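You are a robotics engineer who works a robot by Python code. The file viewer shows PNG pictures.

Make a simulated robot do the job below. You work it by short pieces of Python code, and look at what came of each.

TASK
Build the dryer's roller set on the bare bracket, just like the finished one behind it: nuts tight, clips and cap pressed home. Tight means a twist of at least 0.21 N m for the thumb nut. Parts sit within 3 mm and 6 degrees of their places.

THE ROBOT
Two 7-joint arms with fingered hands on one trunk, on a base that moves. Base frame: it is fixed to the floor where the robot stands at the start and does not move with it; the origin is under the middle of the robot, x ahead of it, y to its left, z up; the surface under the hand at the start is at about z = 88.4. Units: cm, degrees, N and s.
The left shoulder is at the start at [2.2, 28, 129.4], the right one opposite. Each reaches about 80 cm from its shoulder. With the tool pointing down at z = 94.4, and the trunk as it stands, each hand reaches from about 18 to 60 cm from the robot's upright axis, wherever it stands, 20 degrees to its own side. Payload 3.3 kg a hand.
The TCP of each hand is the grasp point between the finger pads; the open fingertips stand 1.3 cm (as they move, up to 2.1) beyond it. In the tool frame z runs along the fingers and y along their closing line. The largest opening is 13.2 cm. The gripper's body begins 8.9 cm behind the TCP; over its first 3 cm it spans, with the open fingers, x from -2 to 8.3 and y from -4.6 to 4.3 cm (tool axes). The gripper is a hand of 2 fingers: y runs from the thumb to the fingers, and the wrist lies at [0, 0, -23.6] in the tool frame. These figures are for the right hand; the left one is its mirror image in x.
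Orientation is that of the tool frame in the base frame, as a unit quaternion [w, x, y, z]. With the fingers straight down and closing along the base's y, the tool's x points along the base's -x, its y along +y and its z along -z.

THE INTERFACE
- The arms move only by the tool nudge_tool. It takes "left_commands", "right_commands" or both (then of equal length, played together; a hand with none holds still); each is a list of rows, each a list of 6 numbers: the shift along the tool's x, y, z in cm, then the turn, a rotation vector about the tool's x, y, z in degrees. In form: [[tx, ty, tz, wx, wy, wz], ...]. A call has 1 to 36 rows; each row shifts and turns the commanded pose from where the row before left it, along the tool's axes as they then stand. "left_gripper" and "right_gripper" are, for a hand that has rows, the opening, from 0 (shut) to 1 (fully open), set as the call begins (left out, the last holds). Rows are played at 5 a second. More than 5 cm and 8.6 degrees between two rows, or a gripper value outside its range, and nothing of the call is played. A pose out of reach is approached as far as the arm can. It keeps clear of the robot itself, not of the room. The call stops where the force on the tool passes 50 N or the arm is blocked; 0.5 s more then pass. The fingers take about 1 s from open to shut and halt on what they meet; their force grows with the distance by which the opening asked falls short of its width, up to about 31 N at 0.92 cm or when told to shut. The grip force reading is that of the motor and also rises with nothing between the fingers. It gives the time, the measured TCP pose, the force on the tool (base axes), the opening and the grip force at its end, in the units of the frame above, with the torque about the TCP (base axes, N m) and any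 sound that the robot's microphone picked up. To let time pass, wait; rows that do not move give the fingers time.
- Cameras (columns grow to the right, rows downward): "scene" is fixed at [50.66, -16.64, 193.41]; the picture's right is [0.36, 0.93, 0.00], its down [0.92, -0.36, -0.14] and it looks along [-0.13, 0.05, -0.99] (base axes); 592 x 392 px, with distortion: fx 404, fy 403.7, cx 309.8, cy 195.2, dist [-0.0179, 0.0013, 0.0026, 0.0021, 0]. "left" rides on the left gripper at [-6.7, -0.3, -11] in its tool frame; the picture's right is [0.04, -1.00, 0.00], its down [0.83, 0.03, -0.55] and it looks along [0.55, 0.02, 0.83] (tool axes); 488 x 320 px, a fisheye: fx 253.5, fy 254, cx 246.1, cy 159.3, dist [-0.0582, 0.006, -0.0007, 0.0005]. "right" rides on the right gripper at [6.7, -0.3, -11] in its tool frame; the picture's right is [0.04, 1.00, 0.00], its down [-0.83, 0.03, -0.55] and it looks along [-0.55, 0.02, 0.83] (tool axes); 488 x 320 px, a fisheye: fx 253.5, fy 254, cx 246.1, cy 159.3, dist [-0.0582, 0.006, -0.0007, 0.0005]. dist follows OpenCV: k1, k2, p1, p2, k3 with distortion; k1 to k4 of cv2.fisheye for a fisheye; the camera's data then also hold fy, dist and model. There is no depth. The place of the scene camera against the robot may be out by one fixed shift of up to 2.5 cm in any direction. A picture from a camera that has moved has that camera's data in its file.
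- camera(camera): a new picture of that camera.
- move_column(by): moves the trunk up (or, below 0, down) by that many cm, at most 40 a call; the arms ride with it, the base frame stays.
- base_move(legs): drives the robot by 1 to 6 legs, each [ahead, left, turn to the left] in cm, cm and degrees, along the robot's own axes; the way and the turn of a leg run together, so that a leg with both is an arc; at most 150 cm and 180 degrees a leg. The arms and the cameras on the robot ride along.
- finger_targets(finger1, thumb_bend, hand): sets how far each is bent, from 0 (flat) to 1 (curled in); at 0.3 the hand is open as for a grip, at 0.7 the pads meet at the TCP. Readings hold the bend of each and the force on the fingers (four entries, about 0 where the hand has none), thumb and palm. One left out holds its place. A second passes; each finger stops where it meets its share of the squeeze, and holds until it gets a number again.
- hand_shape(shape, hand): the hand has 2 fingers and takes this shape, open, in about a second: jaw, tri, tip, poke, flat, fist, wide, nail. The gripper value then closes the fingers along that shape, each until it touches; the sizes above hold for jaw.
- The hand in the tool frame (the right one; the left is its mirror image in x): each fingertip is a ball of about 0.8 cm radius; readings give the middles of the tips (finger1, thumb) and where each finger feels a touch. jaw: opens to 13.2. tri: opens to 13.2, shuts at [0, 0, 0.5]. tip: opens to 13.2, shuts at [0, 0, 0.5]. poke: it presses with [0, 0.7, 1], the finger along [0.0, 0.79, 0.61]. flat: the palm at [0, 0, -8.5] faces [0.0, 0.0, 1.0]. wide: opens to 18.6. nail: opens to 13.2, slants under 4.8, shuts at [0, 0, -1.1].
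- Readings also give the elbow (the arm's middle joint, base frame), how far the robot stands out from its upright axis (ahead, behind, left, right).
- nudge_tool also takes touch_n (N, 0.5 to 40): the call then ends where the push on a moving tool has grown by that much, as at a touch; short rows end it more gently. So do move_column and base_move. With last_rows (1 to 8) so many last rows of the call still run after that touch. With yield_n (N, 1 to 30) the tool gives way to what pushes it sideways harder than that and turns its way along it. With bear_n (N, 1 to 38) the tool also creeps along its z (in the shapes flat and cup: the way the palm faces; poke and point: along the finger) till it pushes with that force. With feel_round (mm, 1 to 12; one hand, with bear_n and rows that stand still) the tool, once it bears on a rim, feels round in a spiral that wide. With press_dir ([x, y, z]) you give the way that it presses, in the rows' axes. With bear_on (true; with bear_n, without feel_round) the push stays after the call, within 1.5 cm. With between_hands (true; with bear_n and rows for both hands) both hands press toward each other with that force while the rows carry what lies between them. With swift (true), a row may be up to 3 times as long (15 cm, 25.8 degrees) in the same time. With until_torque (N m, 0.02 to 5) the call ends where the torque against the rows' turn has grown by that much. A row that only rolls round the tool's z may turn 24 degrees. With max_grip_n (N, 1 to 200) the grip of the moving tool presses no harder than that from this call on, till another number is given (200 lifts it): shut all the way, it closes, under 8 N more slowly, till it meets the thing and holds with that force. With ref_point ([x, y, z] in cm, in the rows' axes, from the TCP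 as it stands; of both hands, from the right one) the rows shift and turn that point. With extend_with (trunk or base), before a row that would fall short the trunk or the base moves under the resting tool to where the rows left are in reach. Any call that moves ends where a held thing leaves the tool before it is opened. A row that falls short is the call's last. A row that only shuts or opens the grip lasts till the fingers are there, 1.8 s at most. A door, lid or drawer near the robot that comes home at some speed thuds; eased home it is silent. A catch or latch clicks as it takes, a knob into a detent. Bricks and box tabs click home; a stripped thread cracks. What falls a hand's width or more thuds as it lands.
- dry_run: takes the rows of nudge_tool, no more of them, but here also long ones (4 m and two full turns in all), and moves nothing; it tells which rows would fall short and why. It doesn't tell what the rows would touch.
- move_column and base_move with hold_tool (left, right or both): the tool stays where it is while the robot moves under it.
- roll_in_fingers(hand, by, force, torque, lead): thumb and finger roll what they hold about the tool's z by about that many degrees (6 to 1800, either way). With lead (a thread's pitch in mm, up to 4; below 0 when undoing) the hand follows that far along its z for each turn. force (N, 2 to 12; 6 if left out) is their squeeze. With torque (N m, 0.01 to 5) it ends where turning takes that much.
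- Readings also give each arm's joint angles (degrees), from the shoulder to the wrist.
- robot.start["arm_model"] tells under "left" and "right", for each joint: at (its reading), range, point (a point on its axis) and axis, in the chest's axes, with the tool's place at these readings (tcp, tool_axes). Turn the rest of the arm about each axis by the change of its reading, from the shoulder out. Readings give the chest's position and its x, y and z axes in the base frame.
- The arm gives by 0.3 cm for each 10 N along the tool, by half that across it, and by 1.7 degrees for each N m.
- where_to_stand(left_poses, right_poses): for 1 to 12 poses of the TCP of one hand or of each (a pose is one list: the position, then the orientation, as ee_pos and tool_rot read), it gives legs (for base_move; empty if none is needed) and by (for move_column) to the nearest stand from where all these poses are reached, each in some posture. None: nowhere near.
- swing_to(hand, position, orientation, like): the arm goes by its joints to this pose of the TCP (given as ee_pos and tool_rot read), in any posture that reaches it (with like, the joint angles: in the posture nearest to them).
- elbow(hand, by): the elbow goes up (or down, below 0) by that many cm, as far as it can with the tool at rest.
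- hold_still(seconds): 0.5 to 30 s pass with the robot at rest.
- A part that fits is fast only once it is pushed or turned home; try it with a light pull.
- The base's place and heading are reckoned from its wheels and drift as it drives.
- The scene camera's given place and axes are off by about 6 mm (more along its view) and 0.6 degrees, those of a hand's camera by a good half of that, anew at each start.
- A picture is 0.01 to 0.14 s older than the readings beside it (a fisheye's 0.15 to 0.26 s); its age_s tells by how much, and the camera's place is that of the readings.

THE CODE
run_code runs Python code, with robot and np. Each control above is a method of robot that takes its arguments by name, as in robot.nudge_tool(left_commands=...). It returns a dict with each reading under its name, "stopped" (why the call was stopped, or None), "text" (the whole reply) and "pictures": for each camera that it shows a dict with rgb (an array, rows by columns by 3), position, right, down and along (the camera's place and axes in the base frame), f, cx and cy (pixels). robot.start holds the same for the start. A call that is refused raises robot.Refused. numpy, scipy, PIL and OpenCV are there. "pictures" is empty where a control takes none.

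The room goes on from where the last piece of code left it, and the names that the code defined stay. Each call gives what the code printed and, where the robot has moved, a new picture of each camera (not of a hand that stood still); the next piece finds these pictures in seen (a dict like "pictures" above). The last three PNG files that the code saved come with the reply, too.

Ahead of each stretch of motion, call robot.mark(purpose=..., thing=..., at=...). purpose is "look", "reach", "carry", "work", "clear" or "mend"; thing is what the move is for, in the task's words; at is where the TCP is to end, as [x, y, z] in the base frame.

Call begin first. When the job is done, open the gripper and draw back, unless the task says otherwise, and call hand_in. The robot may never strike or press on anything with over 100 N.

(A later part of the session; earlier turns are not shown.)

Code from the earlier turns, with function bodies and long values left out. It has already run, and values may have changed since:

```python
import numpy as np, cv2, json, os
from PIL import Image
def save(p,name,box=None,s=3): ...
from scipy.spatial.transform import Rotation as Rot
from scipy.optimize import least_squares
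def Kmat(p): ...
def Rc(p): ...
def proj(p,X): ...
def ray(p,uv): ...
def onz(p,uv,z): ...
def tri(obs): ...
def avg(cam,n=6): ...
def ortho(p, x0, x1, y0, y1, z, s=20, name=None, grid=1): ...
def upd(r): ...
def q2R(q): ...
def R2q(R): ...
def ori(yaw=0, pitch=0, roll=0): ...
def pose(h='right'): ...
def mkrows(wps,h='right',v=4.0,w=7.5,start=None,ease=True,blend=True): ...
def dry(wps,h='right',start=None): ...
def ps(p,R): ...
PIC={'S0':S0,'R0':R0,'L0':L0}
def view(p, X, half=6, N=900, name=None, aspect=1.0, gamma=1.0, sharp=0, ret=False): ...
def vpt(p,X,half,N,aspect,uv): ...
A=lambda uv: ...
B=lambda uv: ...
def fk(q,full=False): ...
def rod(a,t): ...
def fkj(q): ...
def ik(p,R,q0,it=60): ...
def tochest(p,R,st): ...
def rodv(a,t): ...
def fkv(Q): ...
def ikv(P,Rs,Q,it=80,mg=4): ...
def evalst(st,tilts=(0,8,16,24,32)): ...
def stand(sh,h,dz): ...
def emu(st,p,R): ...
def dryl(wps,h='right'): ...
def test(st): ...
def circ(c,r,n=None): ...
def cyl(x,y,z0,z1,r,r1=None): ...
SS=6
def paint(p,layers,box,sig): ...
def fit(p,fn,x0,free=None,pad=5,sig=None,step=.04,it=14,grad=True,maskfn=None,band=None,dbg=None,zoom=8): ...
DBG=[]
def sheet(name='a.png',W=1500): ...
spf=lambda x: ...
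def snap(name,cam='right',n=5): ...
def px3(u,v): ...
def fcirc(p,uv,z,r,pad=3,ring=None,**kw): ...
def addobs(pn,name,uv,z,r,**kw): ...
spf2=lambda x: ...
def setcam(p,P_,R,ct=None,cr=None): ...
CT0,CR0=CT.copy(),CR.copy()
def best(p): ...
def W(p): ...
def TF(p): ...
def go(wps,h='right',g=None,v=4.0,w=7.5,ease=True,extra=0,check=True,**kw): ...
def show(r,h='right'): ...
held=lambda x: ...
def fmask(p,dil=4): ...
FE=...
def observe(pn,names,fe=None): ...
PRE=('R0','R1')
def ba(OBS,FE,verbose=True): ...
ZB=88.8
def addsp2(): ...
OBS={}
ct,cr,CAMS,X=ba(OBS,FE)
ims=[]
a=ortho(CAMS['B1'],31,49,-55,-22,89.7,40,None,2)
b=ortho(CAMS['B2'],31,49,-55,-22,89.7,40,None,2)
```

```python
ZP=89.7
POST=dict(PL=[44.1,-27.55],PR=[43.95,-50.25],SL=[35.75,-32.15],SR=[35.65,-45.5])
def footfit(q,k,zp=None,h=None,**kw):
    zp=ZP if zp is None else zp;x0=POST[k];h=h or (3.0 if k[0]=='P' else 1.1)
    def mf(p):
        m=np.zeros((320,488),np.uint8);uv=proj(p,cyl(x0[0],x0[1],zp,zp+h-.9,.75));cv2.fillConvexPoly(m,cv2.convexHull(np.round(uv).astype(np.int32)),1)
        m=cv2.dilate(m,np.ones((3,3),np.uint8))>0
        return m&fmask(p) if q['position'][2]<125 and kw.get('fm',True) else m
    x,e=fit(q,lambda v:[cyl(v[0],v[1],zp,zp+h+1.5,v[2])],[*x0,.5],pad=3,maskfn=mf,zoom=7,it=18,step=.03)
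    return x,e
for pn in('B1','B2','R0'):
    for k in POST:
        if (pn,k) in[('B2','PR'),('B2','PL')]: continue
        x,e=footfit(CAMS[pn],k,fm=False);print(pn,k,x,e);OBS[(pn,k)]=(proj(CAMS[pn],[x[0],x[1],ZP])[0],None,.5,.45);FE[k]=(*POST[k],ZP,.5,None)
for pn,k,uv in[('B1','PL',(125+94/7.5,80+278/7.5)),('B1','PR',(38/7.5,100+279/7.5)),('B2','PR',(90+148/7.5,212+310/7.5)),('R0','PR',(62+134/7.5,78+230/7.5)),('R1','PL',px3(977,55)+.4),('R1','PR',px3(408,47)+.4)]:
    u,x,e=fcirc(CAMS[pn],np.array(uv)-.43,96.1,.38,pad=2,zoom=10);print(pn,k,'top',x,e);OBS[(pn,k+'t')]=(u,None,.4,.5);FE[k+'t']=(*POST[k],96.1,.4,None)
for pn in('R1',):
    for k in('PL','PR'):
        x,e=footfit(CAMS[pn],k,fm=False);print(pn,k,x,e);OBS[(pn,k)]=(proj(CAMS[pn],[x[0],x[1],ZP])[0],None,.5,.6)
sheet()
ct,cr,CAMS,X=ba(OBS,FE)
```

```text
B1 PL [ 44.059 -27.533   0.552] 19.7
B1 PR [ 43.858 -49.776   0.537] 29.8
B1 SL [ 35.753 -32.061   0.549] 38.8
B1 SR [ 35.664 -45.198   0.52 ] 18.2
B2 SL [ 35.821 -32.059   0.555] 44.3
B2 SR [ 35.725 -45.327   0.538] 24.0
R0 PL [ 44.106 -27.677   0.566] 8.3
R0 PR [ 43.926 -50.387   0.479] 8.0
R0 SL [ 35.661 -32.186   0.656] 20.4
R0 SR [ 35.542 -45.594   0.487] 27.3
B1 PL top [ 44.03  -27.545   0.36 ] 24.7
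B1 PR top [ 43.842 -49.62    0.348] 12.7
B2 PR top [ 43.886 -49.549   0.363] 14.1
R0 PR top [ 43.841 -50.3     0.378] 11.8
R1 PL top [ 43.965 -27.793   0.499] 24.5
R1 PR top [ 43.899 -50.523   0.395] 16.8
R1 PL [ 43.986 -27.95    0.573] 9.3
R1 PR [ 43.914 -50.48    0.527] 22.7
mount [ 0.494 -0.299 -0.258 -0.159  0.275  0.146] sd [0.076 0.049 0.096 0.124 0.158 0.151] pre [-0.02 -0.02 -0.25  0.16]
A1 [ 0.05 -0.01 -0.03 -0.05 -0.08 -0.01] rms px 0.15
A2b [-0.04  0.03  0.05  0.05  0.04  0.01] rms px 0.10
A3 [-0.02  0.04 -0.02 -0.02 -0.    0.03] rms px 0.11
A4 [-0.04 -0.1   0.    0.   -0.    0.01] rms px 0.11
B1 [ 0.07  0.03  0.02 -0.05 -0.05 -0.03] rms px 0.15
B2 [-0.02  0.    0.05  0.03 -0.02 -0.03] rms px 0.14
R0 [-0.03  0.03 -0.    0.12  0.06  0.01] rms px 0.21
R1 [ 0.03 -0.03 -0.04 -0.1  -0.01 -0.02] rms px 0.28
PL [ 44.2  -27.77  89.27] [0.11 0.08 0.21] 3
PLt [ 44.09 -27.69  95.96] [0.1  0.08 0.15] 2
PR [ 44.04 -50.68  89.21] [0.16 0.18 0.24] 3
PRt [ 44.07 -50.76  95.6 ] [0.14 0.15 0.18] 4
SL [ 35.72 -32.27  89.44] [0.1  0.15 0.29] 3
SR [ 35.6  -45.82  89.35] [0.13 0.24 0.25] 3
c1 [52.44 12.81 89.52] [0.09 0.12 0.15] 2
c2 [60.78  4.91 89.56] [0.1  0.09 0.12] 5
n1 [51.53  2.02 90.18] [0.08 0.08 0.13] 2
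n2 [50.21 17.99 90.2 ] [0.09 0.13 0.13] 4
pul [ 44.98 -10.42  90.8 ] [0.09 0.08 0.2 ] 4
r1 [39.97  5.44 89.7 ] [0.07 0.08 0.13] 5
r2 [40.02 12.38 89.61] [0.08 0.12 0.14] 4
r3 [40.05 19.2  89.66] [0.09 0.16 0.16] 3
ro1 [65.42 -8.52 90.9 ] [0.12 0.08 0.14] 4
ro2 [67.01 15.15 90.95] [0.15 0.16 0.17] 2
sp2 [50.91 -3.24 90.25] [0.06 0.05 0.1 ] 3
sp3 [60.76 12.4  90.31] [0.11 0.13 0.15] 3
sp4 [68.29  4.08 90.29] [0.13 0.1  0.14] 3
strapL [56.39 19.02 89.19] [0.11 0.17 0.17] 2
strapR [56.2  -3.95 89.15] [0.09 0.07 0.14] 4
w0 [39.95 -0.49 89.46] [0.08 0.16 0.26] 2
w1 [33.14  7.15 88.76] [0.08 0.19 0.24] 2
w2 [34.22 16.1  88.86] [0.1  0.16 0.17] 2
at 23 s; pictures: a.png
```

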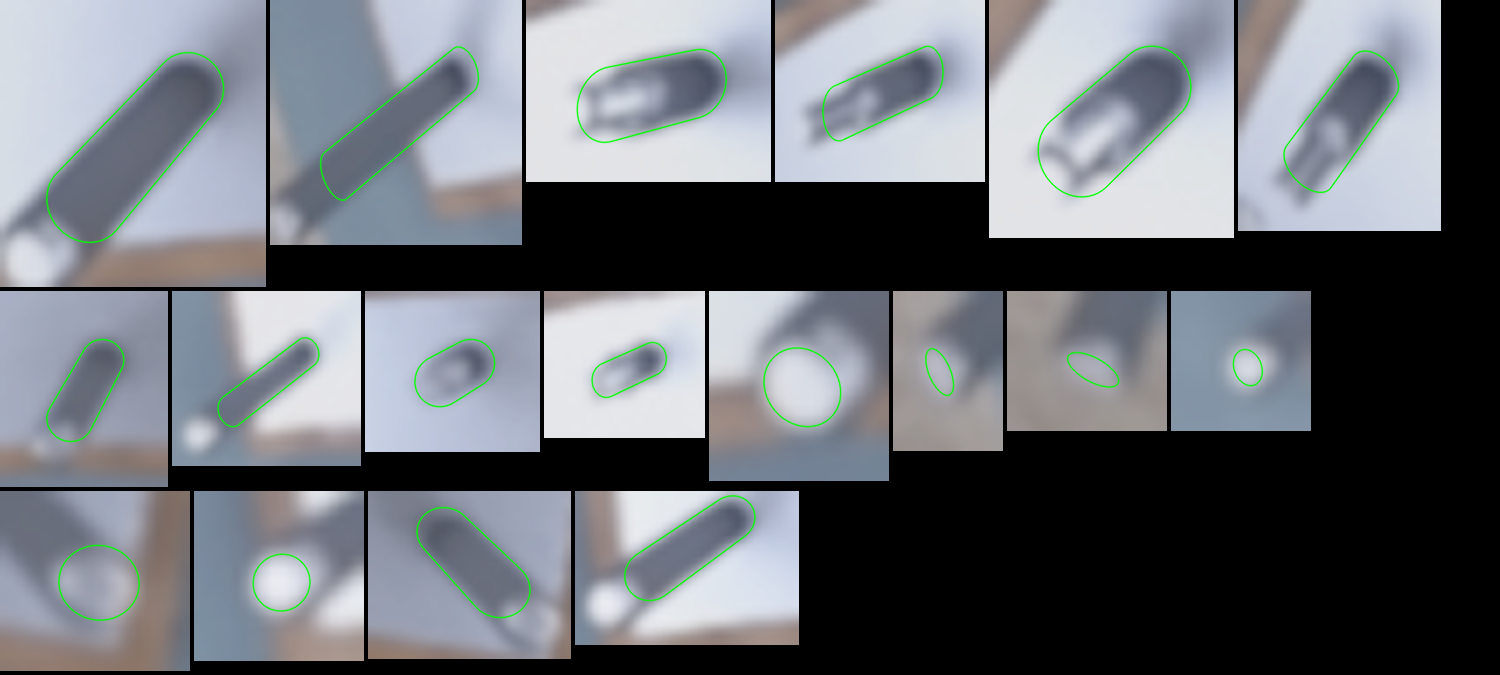

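```python
CT,CR=ct,cr
for f in X: FE[f]=(*X[f],*FE[f][3:])
ZP=89.3;ZB=88.8;ZT=95.85
POST=dict(PL=[44.14,-27.73],PR=[44.05,-50.72],SL=[35.72,-32.35],SR=[35.63,-45.9])
def gof(start,wps,g=None,v=4.0,w=7.5,ease=True,extra=3,check=True,**kw):
    rows=mkrows(wps,'right',v,w,start=start,ease=ease)+[[0]*6]*extra
    if check:
        t=robot.dry_run(right_commands=rows)['text']
        if 'every row is in reach' not in t: raise RuntimeError(t)
    a={'right_commands':rows}
    if g is not None: a['right_gripper']=float(g)
    r=upd(robot.nudge_tool(**a,**kw));show(r);return r
def overlay(q,layers,name,box=(170,80,330,200),s=8,gamma=.7):
    im=cv2.resize(q['rgb'][box[1]:box[3],box[0]:box[2]],None,fx=s,fy=s,interpolation=cv2.INTER_CUBIC);im=((im/255.)**gamma*255).astype(np.uint8)
    for L in layers:
        uv=(proj(q,L)-box[:2]+.5)*s-.5;cv2.polylines(im,[cv2.convexHull(np.round(uv*16).astype(np.int32))],True,(0,255,0),1,cv2.LINE_AA,4)
    if name: Image.fromarray(im).save(name)
    return im
R=ori(-45);off=np.array([.03,.035,0])
gof(CAMS['B2']['best'],[(np.r_[POST['PL'],98.3]-R@off,R)],v=2)
p=snap('B3');q=W(p);print(q['best'][0],p['tcp'][0])
overlay(q,[cyl(*POST['PL'],ZP,ZT,.5)],'a.png')
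x,e=footfit(q,'PL');print(x,e);print(footfit(q,'SL'),footfit(q,'SR'));sheet('b.png')
```

```text
t 23.8 stop: None | pos [ 44.02 -27.78  98.48] z [-0.003 -0.001 -1.   ] yaw -45.4 F [0.03, 0.01, -0.04] w 1.88 gf 7.8 tips [[-0.02, 1.66, 0.41], [0.01, -1.63, 0.45]] touch [[0.03, 1.06, 0.51], [0.0, -0.95, 0.47]] q [84.9, 87.6, -108.2, 112.2, -68.3, -8.8, 88.0]
[ 44.1462944  -27.78152096  98.46235852] [ 44.02 -27.78  98.48]
[ 44.291 -27.794   0.587] 15.0
(array([ 35.728, -32.411,   0.584]), 43.4) (array([ 35.6  , -46.02 ,   0.538]), 27.1)
at 24 s; pictures: scene, right, a.png, b.png
```

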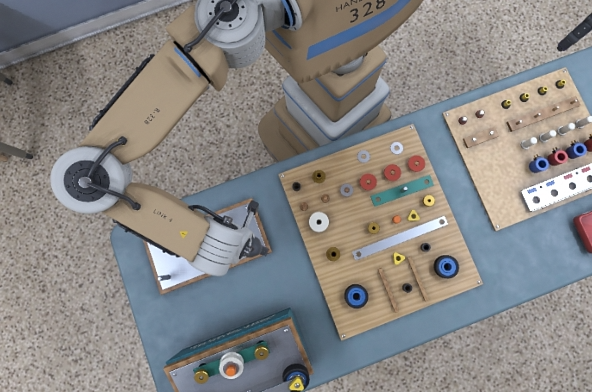

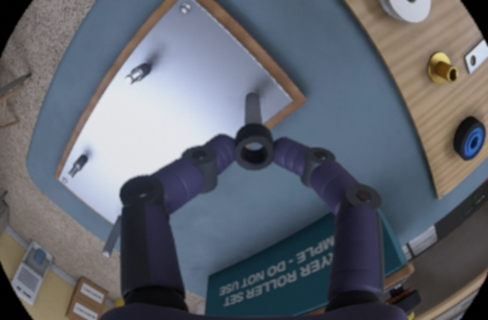

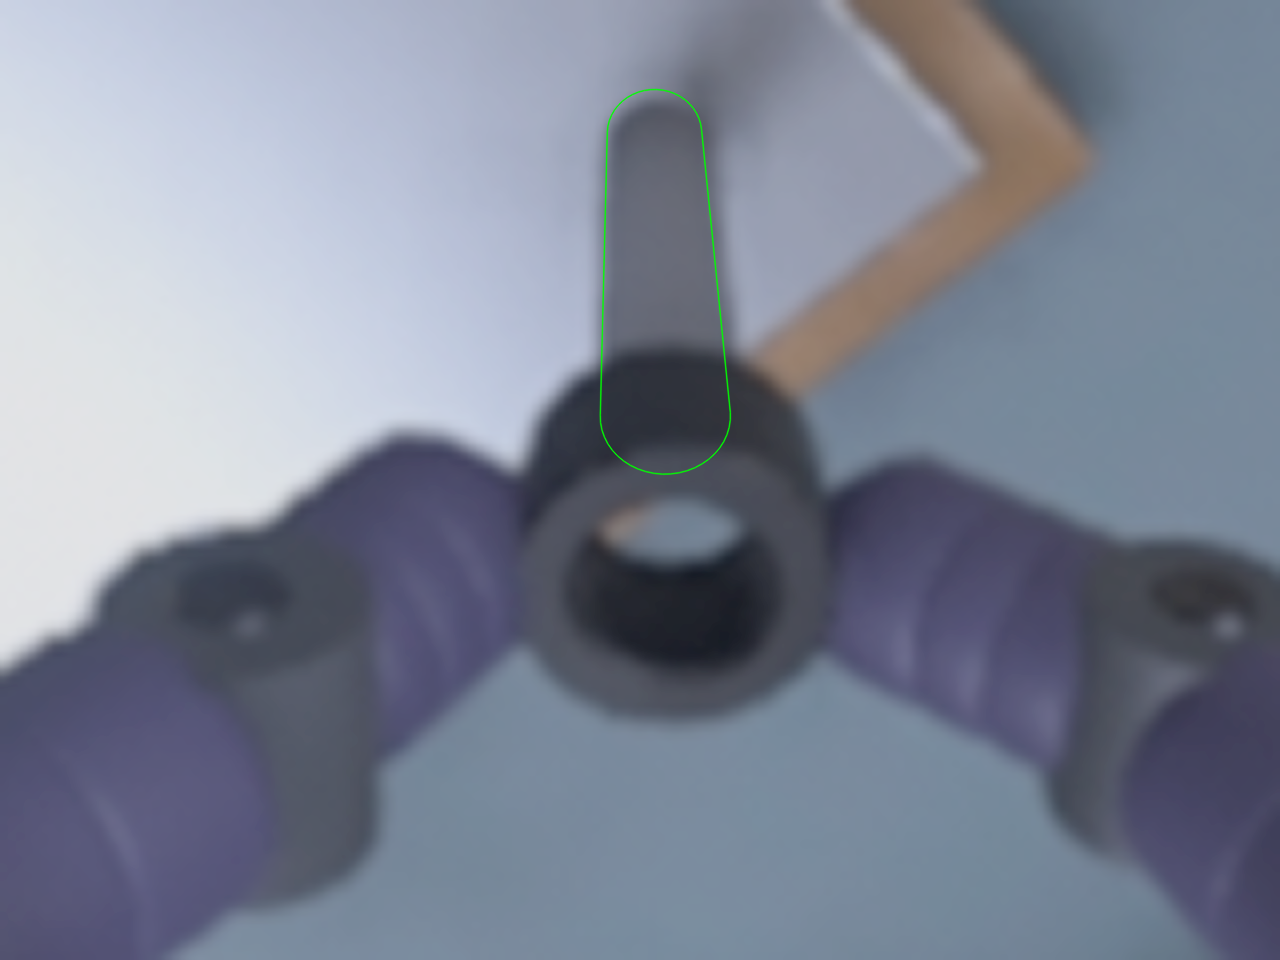

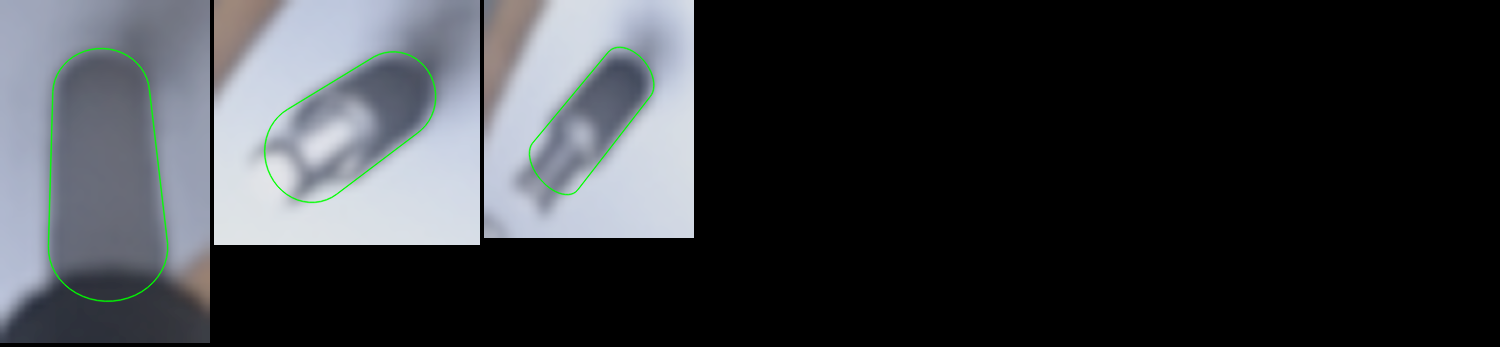

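```python
def down(dxy,steps,touch=2.5,last=None,**kw):
    P_,R=pose();rows=[]
    for i,s in enumerate(steps):
        d=np.array([dxy[0],dxy[1],-s]) if i==0 else np.array([0,0,-s]);rows.append([float(v) for v in R.T@d]+[0,0,0])
    if last:
        rows+=[[float(v) for v in R.T@np.array([0,0,s])]+[0,0,0] for s in last];kw['last_rows']=len(last)
    r=upd(robot.nudge_tool(right_commands=rows,touch_n=touch,**kw));show(r);return r
down([.07,-.03],[.4,.3]+[.2]*5+[.5]*10+[.2]*3+[.12]*6)
p=snap('B4');overlay(W(p),[],'a.png')
```

```text
t 29.0 stop: stopped in row 23 (right hand): the force on the tool changed by as much as was asked; the commanded pose now lies on the row's line, as far along as the tool got | pos [ 44.08 -27.81  91.06] z [-0.003 -0.001 -1.   ] yaw -45.4 F [-0.1, -0.6, 1.2] w 1.88 gf 8.0 tips [[0.0, 1.75, 0.48], [0.01, -1.63, 0.45]] touch [[-0.01, 1.06, 0.45], [-0.07, -0.92, 0.39]] q [75.1, 79.4, -117.3, 101.6, -49.0, -10.5, 84.1]
   > stopped in row 23 (right hand): the force on the tool changed by as much as was asked; the commanded pose now lies on the row's line, as far along as the tool got
at 29 s; pictures: scene, right, a.png
```

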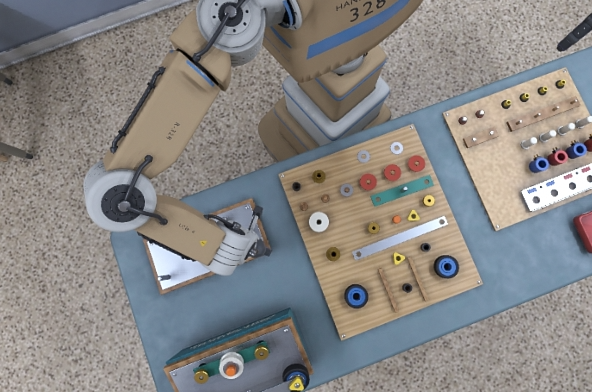

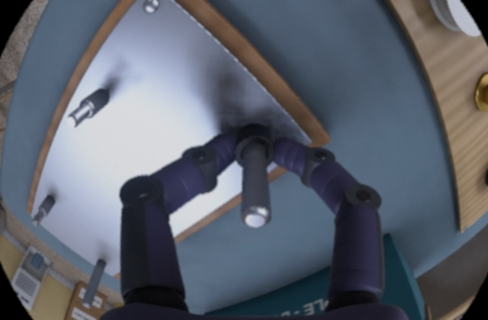

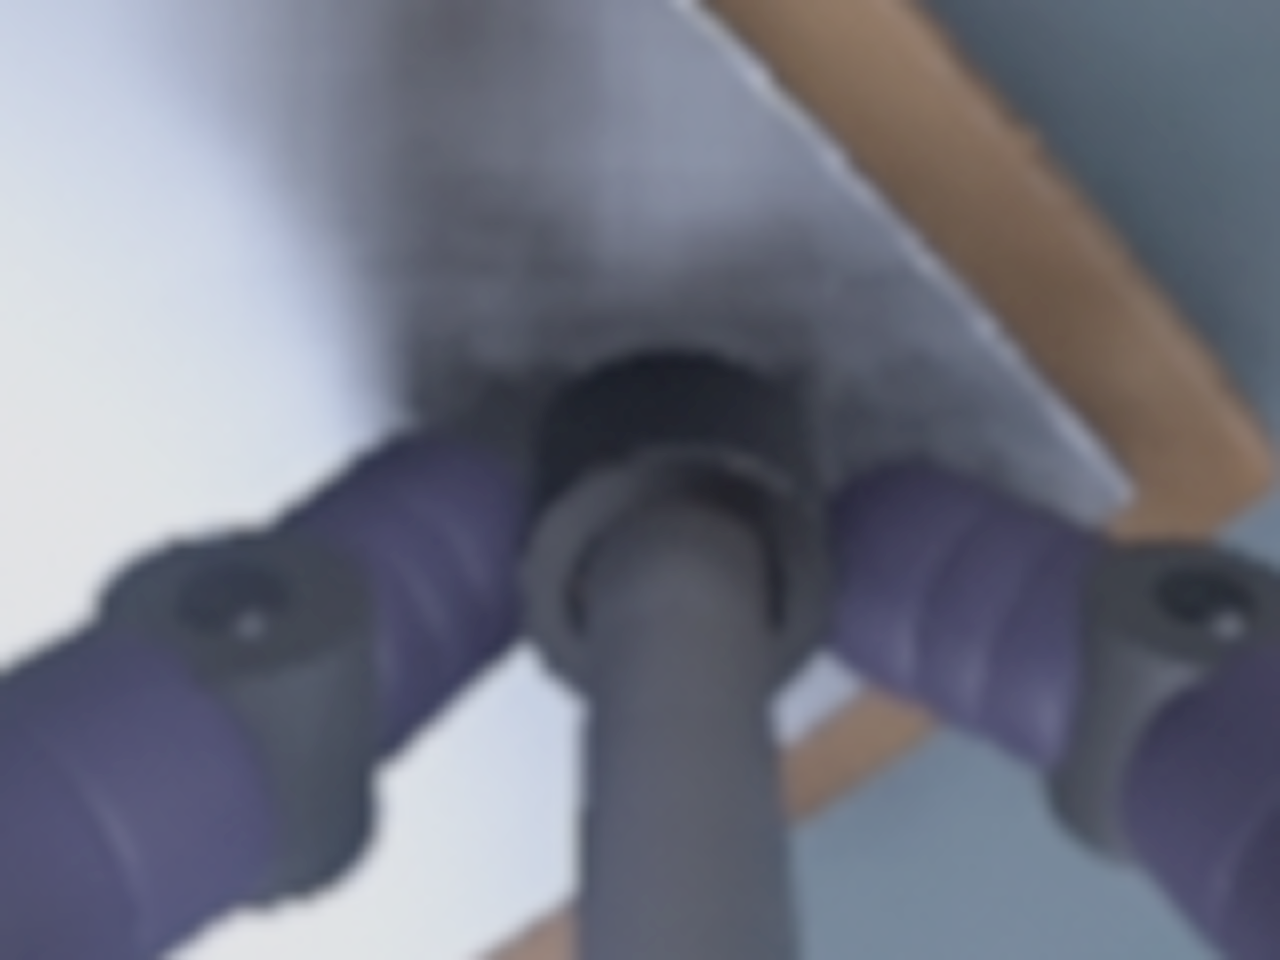

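```python
q=W(PIC['B4']);print('best',q['best'][0])
u,x,e=fcirc(q,(256,217),95.9,.38,pad=2);print(x,e,[np.round(onz(TF(q),u,z)[0],2) for z in(-4.6,-4.8,-5.0)]);DBG.clear()
print(fit(TF(q),lambda v:[cyl(v[0],v[1],-4.4,-1,v[2])],[0,0,.56],free=[1,2],pad=3,maskfn=lambda p:(np.mgrid[:320,:488][0]>172)&(np.mgrid[:320,:488][0]<203)));DBG.clear()
def release(g,**kw):
    r=upd(robot.nudge_tool(right_commands=[[0]*6]*2,right_gripper=float(g),**kw));show(r);return r
robot.mark(purpose='clear',thing='spacer',at=[44.1,-27.8,98.5])
release(.28)
P_,R=q['best']
robot.mark(purpose='reach',thing='spacer',at=[34.4,-12.4,90.3])
gof((P_,R),[(np.r_[P_[:2],98.5],R),([36,-15,97],ori(-40)),([34.4,-12.4,93.3],ori(-40))])
p=snap('C1');q=W(p)
x,e=fit(q,spf2,[34.4,-12.4,1.45,1.06,.65],pad=3,it=21);print(x,e,q['best'][0]);sheet('a.png')
```

```text
best [ 44.14315686 -27.83864961  91.06200129]
[ 43.947 -27.667   0.354] 19.1 [array([ 0.01, -0.01, -4.6 ]), array([ 0.23, -0.02, -4.8 ]), array([ 0.45, -0.04, -5.  ])]
(array([0.   , 0.048, 0.612]), 26.9)
t 30.1 stop: None | pos [ 44.08 -27.8   91.04] z [-0.003 -0.001 -1.   ] yaw -45.4 F [-0.1, -0.25, 0.51] w 3.9 gf 0.1 tips [[-0.01, 2.6, 0.42], [-0.08, -2.67, 0.44]] touch None q [75.1, 79.3, -117.3, 101.6, -48.9, -10.5, 84.1]
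t 33.2 stop: None | pos [ 34.54 -12.52  93.19] z [-0.002  0.001 -1.   ] yaw -39.8 F [-0.04, -0.01, -0.15] w 3.9 gf 0.1 tips [[-0.02, 2.75, 0.52], [-0.08, -2.67, 0.44]] touch None q [72.0, 58.8, -115.3, 131.7, -63.1, -33.4, 126.6]
[ 34.411 -12.424   1.528   1.062   0.647] 7.3 [ 34.50951455 -12.49029225  93.23989022]
at 33 s; pictures: scene, right, a.png
```

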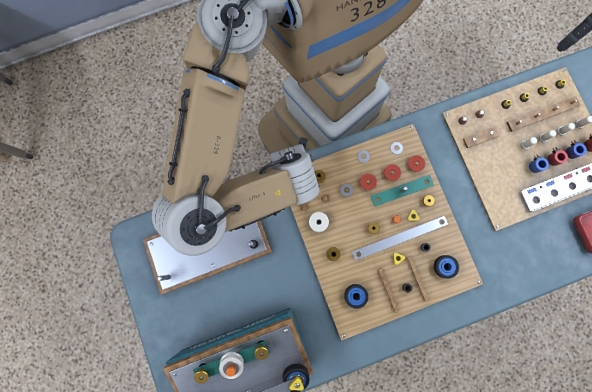

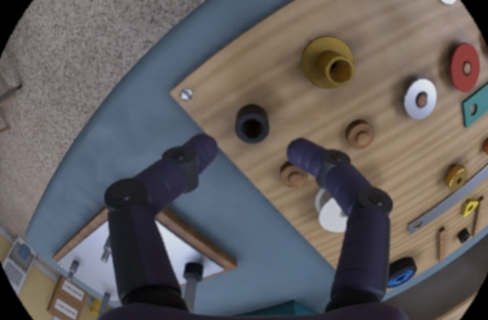

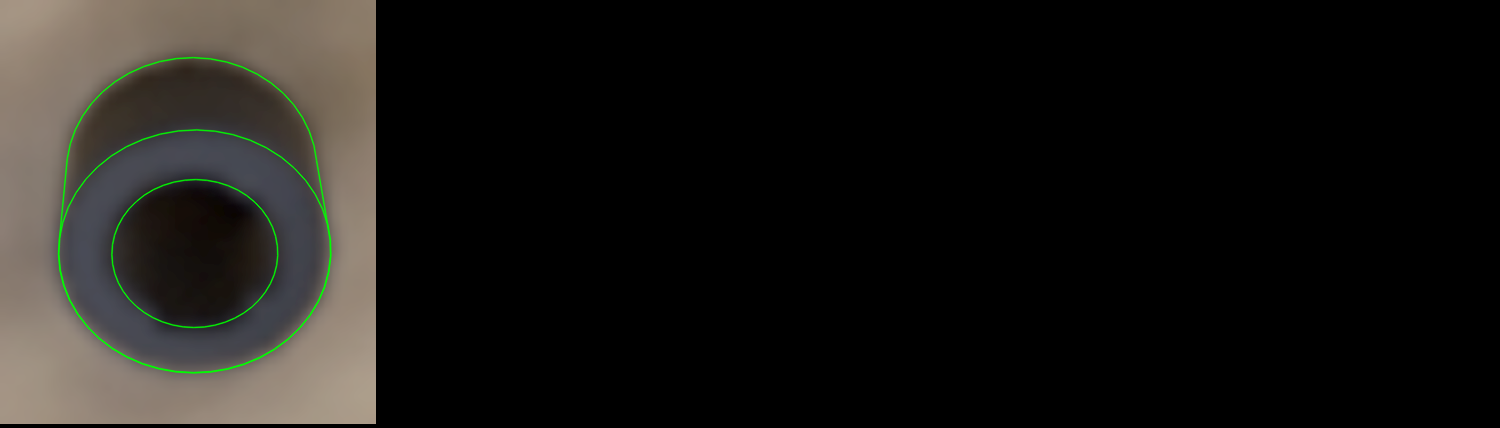

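```python
ZP=89.45;ZT=95.7
def close(n=8,rows=4,**kw):
    r=upd(robot.nudge_tool(right_commands=[[0]*6]*rows,right_gripper=0,max_grip_n=n,**kw));show(r);return r
def heldfit(p,fn,x0,free,**kw):
    return fit(TF(p),fn,x0,free=free,pad=3,**kw)
P_,R=q['best']
gof((P_,R),[([x[0],x[1],90.33],R)],v=1.5,extra=0)
close()
p=snap('C2');q=W(p);P_,R=q['best'];zg=P_[2]
hx,e=heldfit(p,held,[0,0,zg-ZB-1.48,1.48,1.065,.65],[0,1]);print('held',hx,e,P_)
robot.mark(purpose='carry',thing='spacer',at=[44.05,-50.7,91])
R2=ori(-45)
gof((P_,R),[(P_+[0,0,3],R),([37,-22,99],ori(-42)),([42,-42,99.5],R2),(np.r_[POST['PR'],98.3]-R2@[hx[0],hx[1],0],R2)])
p=snap('C3');q=W(p);x,e=footfit(q,'PR');print(x,e,'part',q['best'][0]+q['best'][1]@[hx[0],hx[1],1.5]);sheet('b.png')
overlay(q,[cyl(x[0],x[1],ZP,ZT,.6)],'a.png');
```

```text
t 34.1 stop: None | pos [ 34.3  -12.38  90.2 ] z [-0.002  0.001 -1.   ] yaw -39.8 F [0.0, 1.4, -0.1] w 3.9 gf 0.1 tips [[-0.02, 2.75, 0.52], [-0.08, -2.67, 0.44]] touch None q [66.7, 57.4, -115.6, 125.9, -57.2, -35.6, 120.3]
t 36.3 stop: None | pos [ 34.33 -12.18  90.47] z [-0.002  0.001 -1.   ] yaw -39.8 F [-0.04, 0.07, 0.22] w 1.87 gf 8.2 tips [[0.02, 1.74, 0.51], [-0.04, -1.57, 0.45]] touch [[-0.02, 1.09, 0.45], [-0.02, -1.0, 0.41]] q [66.6, 57.4, -115.6, 126.0, -57.1, -35.7, 120.3]
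held [-0.015  0.067  0.109  1.48   1.065  0.65 ] 16.7 [ 34.34980629 -12.33308794  90.38921897]
t 40.3 stop: None | pos [ 43.88 -50.77  98.32] z [ 0.003 -0.003 -1.   ] yaw -44.9 F [0.15, -0.32, -0.12] w 1.92 gf 7.9 tips [[0.04, 1.55, 0.43], [-0.04, -1.57, 0.45]] touch [[0.0, 1.07, 0.42], [0.0, -1.03, 0.4]] q [73.1, 93.6, -104.2, 61.8, -62.0, 14.9, 36.6]
[ 43.851 -50.615   0.569] 22.3 part [ 43.93654513 -50.72596565  96.73321909]
at 40 s; pictures: scene, right, b.png, a.png
```

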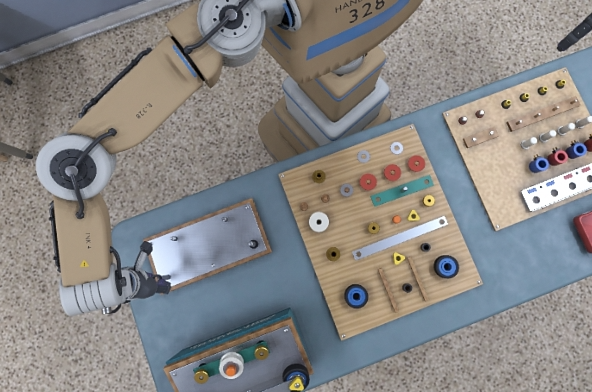

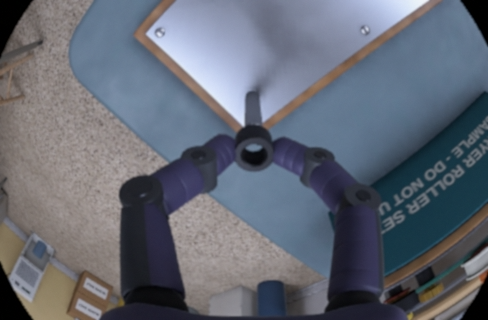

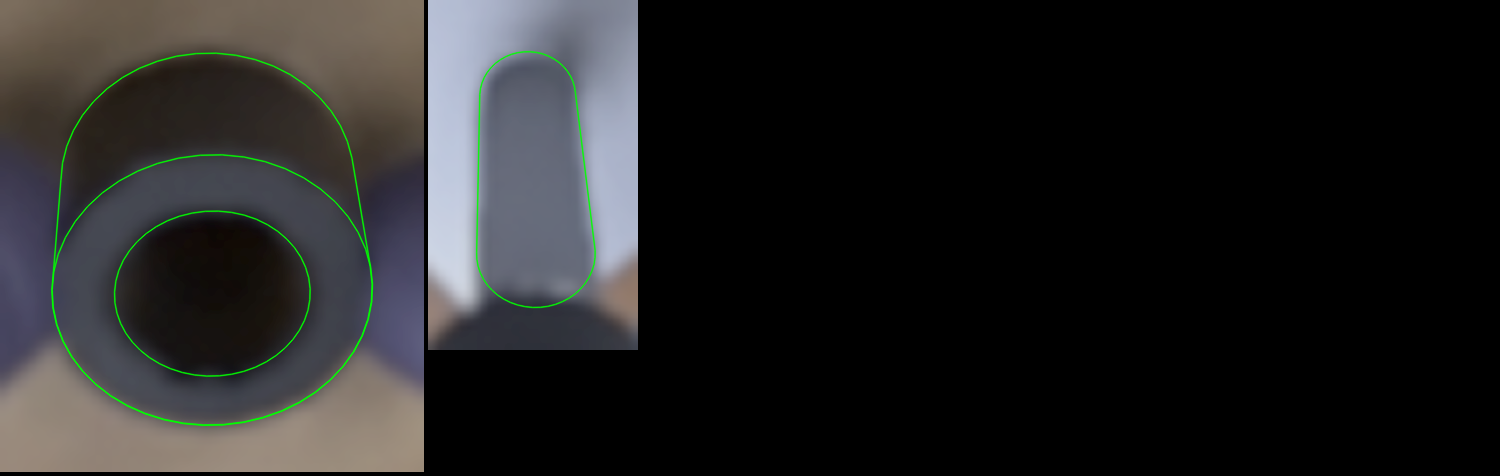

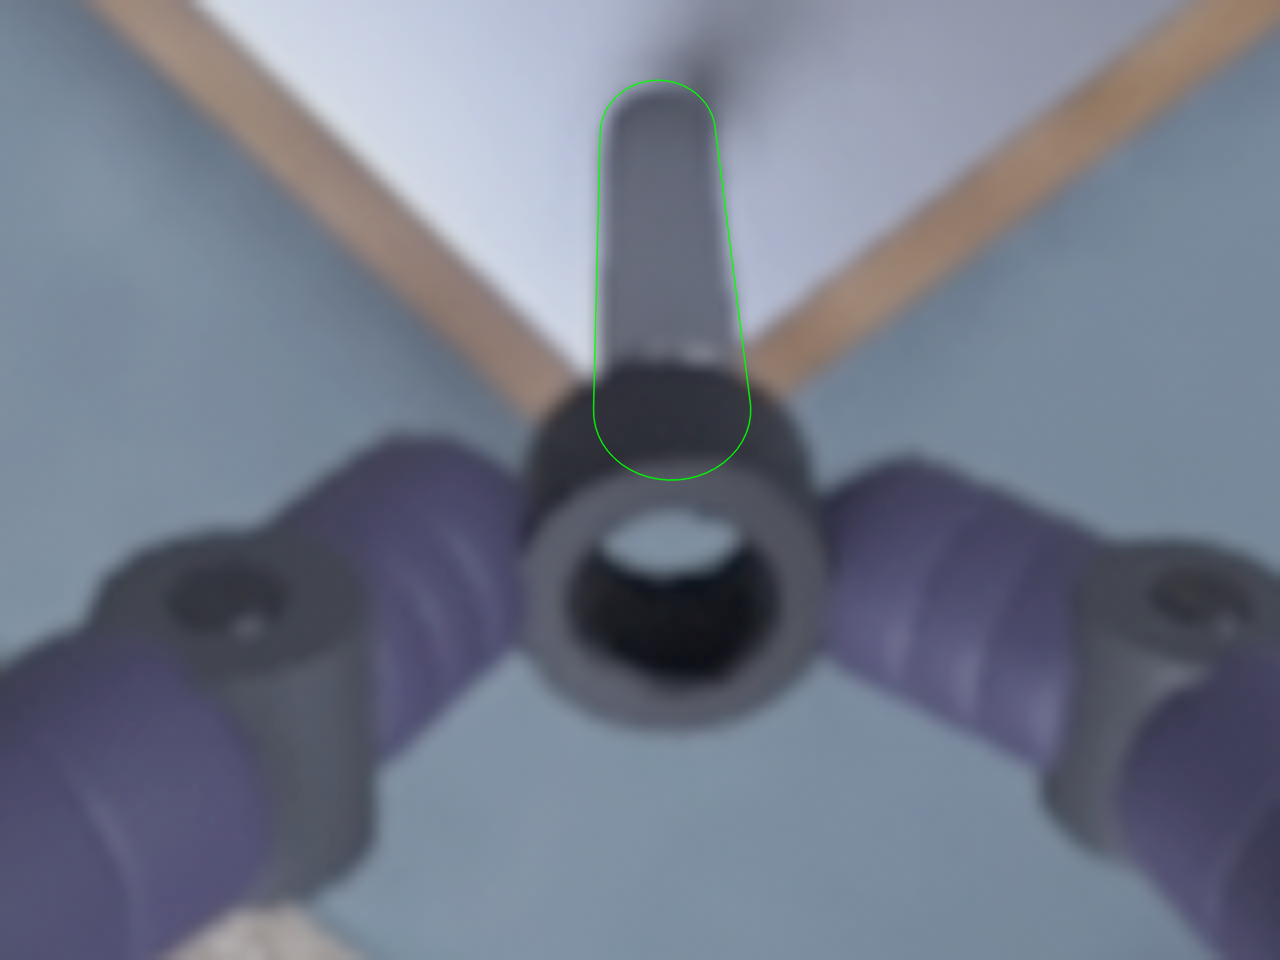

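```python
PSF=[1.0,0,2.0]
def paint(p,layers,box,sig):
    u0,v0,u1,v1=box;H,W_=v1-v0,u1-u0;lab=np.zeros((H*SS,W_*SS),np.uint8)
    for i,L in enumerate(layers):
        idx=i+1
        if isinstance(L,tuple): L,idx=L
        if len(L)<3: continue
        uv=(proj(p,L)-[u0,v0]+.5)*SS-.5
        hull=cv2.convexHull(np.round(uv*16).astype(np.int32));cv2.fillConvexPoly(lab,hull,int(idx),8,4)
    out=[]
    for i in range(len(layers)+1):
        a=cv2.resize((lab==i).astype('f4'),(W_,H),interpolation=cv2.INTER_AREA)
        if sig==1.0:
            a=cv2.GaussianBlur(a,(0,0),PSF[0]);a=a+PSF[1]*(a-cv2.GaussianBlur(a,(0,0),PSF[2]))
        else: a=cv2.GaussianBlur(a,(0,0),sig)
        out.append(a)
    return np.array(out)
qb=CAMS['B1'];res=[]
for s in(.8,1.0,1.2,1.4):
    for a in(0,.4,.8,1.3):
        for s2 in((1.0,1.6) if a else(1,)):
            PSF[:]=[s,a,s2];x1,e1=fit(qb,lambda v:[cyl(v[0],v[1],88.8,88.9,v[2]),circ((v[0],v[1],88.9),v[3])],[33.14,7.15,1.62,.7],pad=4,it=6)
            x2,e2=fit(W(PIC['C1']),spf2,[34.41,-12.42,1.5,1.06,.65],pad=4,it=6);res.append((e1+e2,s,a,s2,e1,e2,x1[2:],x2[2:]))
DBG.clear()
for r_ in sorted(res,key=lambda t:t[0])[:8]: print(r_)
```

```text
(19.3, 0.8, 0, 1, 11.0, 8.3, array([1.621, 0.691]), array([1.53 , 1.06 , 0.651]))
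(19.3, 1.0, 0.8, 1.0, 10.8, 8.5, array([1.624, 0.685]), array([1.531, 1.059, 0.654]))
(19.4, 1.0, 0.4, 1.0, 11.3, 8.1, array([1.623, 0.69 ]), array([1.532, 1.061, 0.65 ]))
(19.4, 1.0, 0.4, 1.6, 11.0, 8.4, array([1.625, 0.683]), array([1.536, 1.059, 0.654]))
(19.6, 1.0, 0.8, 1.6, 10.5, 9.1, array([1.625, 0.679]), array([1.53 , 1.057, 0.658]))
(19.6, 1.2, 1.3, 1.0, 11.5, 8.1, array([1.626, 0.683]), array([1.537, 1.06 , 0.652]))
(19.7, 1.0, 1.3, 1.0, 10.6, 9.1, array([1.623, 0.682]), array([1.53 , 1.057, 0.656]))
(19.700000000000003, 0.8, 0.4, 1.0, 10.8, 8.9, array([1.62 , 0.688]), array([1.523, 1.059, 0.654]))
at 40 s; pictures: none, as the robot has not moved
```

```python
PSF[:]=[1.0,.6,1.2]
def lens(p,top,bot):
    # part of the top opening through which one sees out of the bottom opening
    a=proj(p,top).astype('f4');b=proj(p,bot).astype('f4')
    ar,poly=cv2.intersectConvexConvex(cv2.convexHull(a),cv2.convexHull(b))
    if poly is None or ar<=0: return np.zeros((0,3))
    d=ray(p,poly.reshape(-1,2));return np.array(p['position'])+d*np.linalg.norm(top.mean(0)-p['position'])
def tube(p,nrm=None):
    # x,y,top z,length,radius,bore in the tool frame; nrm: the part's downward axis
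    n=np.array([0,0,1.]) if nrm is None else np.array(nrm)
    def fn(x):
        c=np.array(x[:3]);b=c+n*x[3];L=[np.vstack([circ(c,x[4],n),circ(b,x[4],n)]),circ(c,x[4],n),circ(c,x[5],n)]
        l=lens(p,L[2],circ(b,x[5],n));L.append(l if len(l)>2 else L[2][:3]*.001+c*.999);return L
    return fn
def sidemask(u0,u1,v0,v1):
    def f(p):
        m=np.ones((320,488),bool);m[v0:v1,:u0]=False;m[v0:v1,u1:]=False;return m
    return f
t=TF(p);hx,e=fit(t,tube(t),[0,0,.11,1.5,1.06,.65],free=[0,1,2],pad=3,maskfn=sidemask(238,270,133,166));print(hx,e)
hx,e=fit(t,tube(t),[0,0,.11,1.5,1.06,.65],free=[0,1],pad=3,maskfn=sidemask(238,270,133,166));print(hx,e)
t=TF(PIC['B3']);print(fit(t,tube(t),[0,0,.11,1.5,1.06,.65],free=[0,1],pad=3,maskfn=sidemask(238,270,133,166)))
x,e=footfit(q,'PR');print(x,e);part=q['best'][0]+q['best'][1]@[hx[0],hx[1],1.5];print('part',part,x[:2]-part[:2])
qq=W(PIC['B3']);print(footfit(qq,'PL'),qq['best'][0])
sheet('a.png')
```

```text
[-0.03   0.057  0.068  1.5    1.06   0.65 ] 12.5
[-0.055  0.059  0.11   1.5    1.06   0.65 ] 12.6
(array([0.037, 0.085, 0.11 , 1.5  , 1.06 , 0.65 ]), 20.7)
[ 43.859 -50.621   0.563] 22.2
part [ 43.95922636 -50.75987047  96.73337871] [-0.10022636  0.13887047]
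(array([ 44.251, -27.766,   0.574]), 14.5) [ 44.1462944  -27.78152096  98.46235852]
at 40 s; pictures: a.png
```

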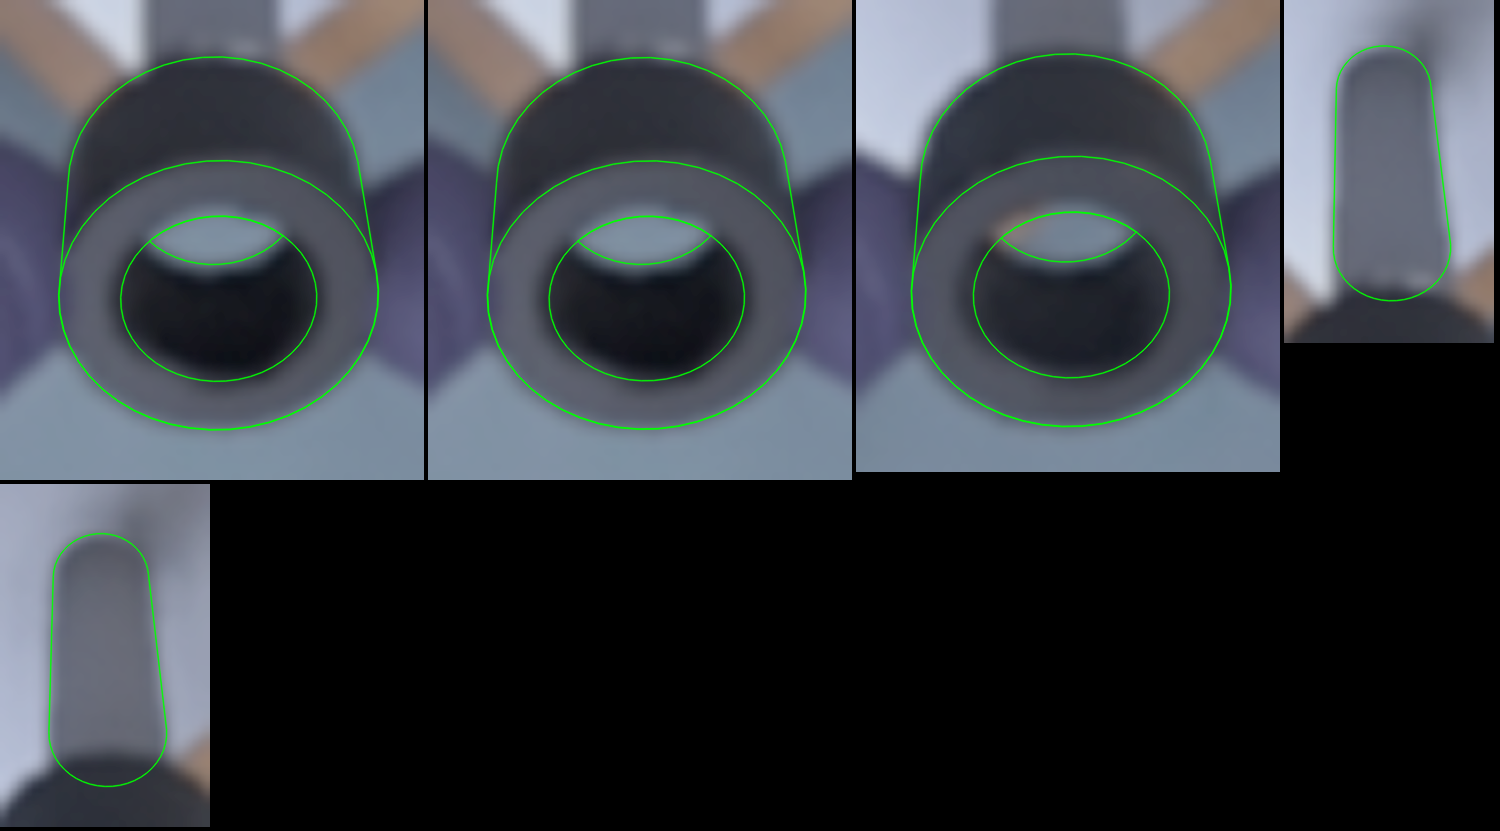

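```python
down([-.09,.12],[.3,.3]+[.2]*4+[.5]*10+[.25]*2+[.12]*7)
p=snap('C4');q=W(p);print(q['best'][0]);overlay(q,[],'a.png');
```

```text
t 42.8 stop: stopped in row 10 (right hand): the force on the tool changed by as much as was asked; the commanded pose now lies on the row's line, as far along as the tool got | pos [ 43.9  -50.6   95.65] z [ 0.003 -0.003 -1.   ] yaw -44.9 F [0.6, -1.1, 0.2] w 1.97 gf 7.8 tips [[0.04, 1.55, 0.43], [-0.04, -1.57, 0.45]] touch [[0.06, 1.13, 0.41], [0.01, -1.0, 0.48]] q [68.8, 90.9, -108.4, 60.6, -53.9, 18.3, 40.5]
   > stopped in row 10 (right hand): the force on the tool changed by as much as was asked; the commanded pose now lies on the row's line, as far along as the tool got
[ 43.89369694 -50.62952589  95.68606625]
at 43 s; pictures: scene, right, a.png
```

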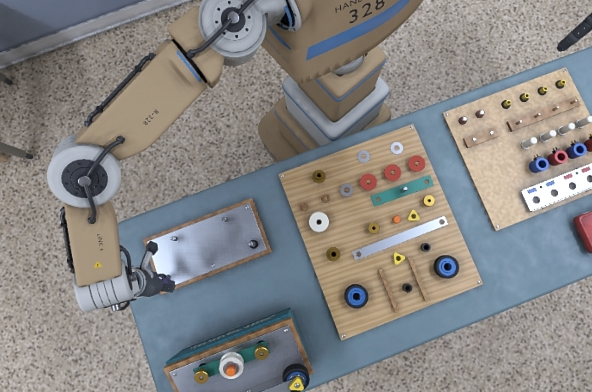

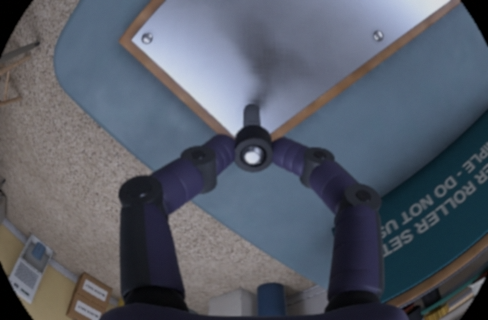

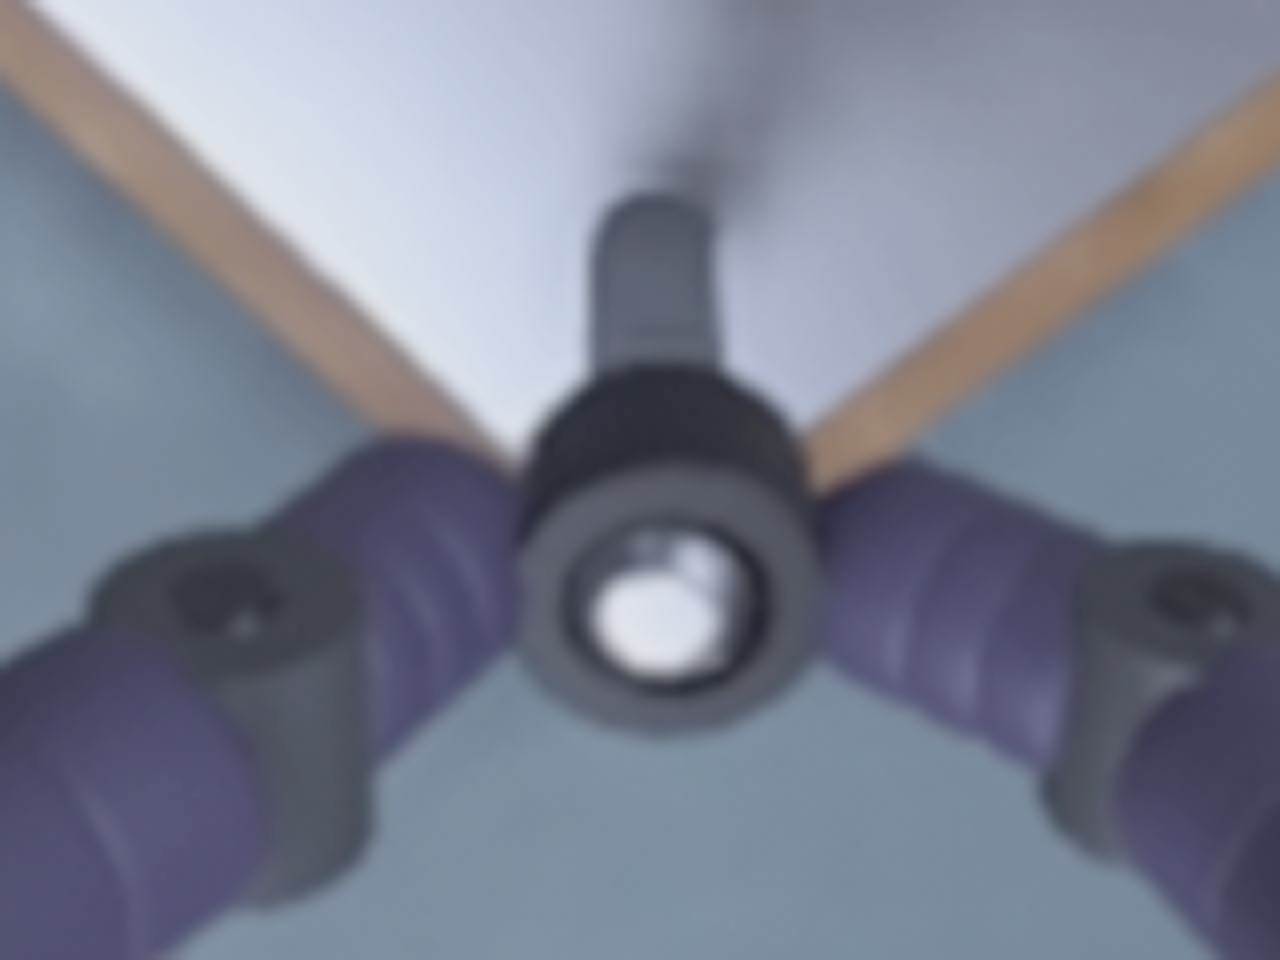

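```python
down([-.04,-.09],[.3]+[.5]*7+[.25]*2+[.12]*7,touch=4)
p=snap('C5');q=W(p);print(q['best'][0]);overlay(q,[],'a.png');
```

```text
t 46.5 stop: stopped in row 16 (right hand): the force on the tool changed by as much as was asked; the commanded pose now lies on the row's line, as far along as the tool got | pos [ 43.63 -50.68  91.18] z [ 0.003 -0.003 -1.   ] yaw -44.9 F [0.5, -0.6, 1.7] w 2.0 gf 8.3 tips [[0.04, 1.55, 0.43], [-0.04, -1.57, 0.45]] touch [[0.02, 1.04, 0.39], [0.03, -1.0, 0.38]] q [58.1, 84.0, -113.4, 55.4, -38.6, 24.6, 48.9]
   > stopped in row 16 (right hand): the force on the tool changed by as much as was asked; the commanded pose now lies on the row's line, as far along as the tool got
[ 43.73216596 -50.73958287  91.12329893]
at 47 s; pictures: scene, right, a.png
```

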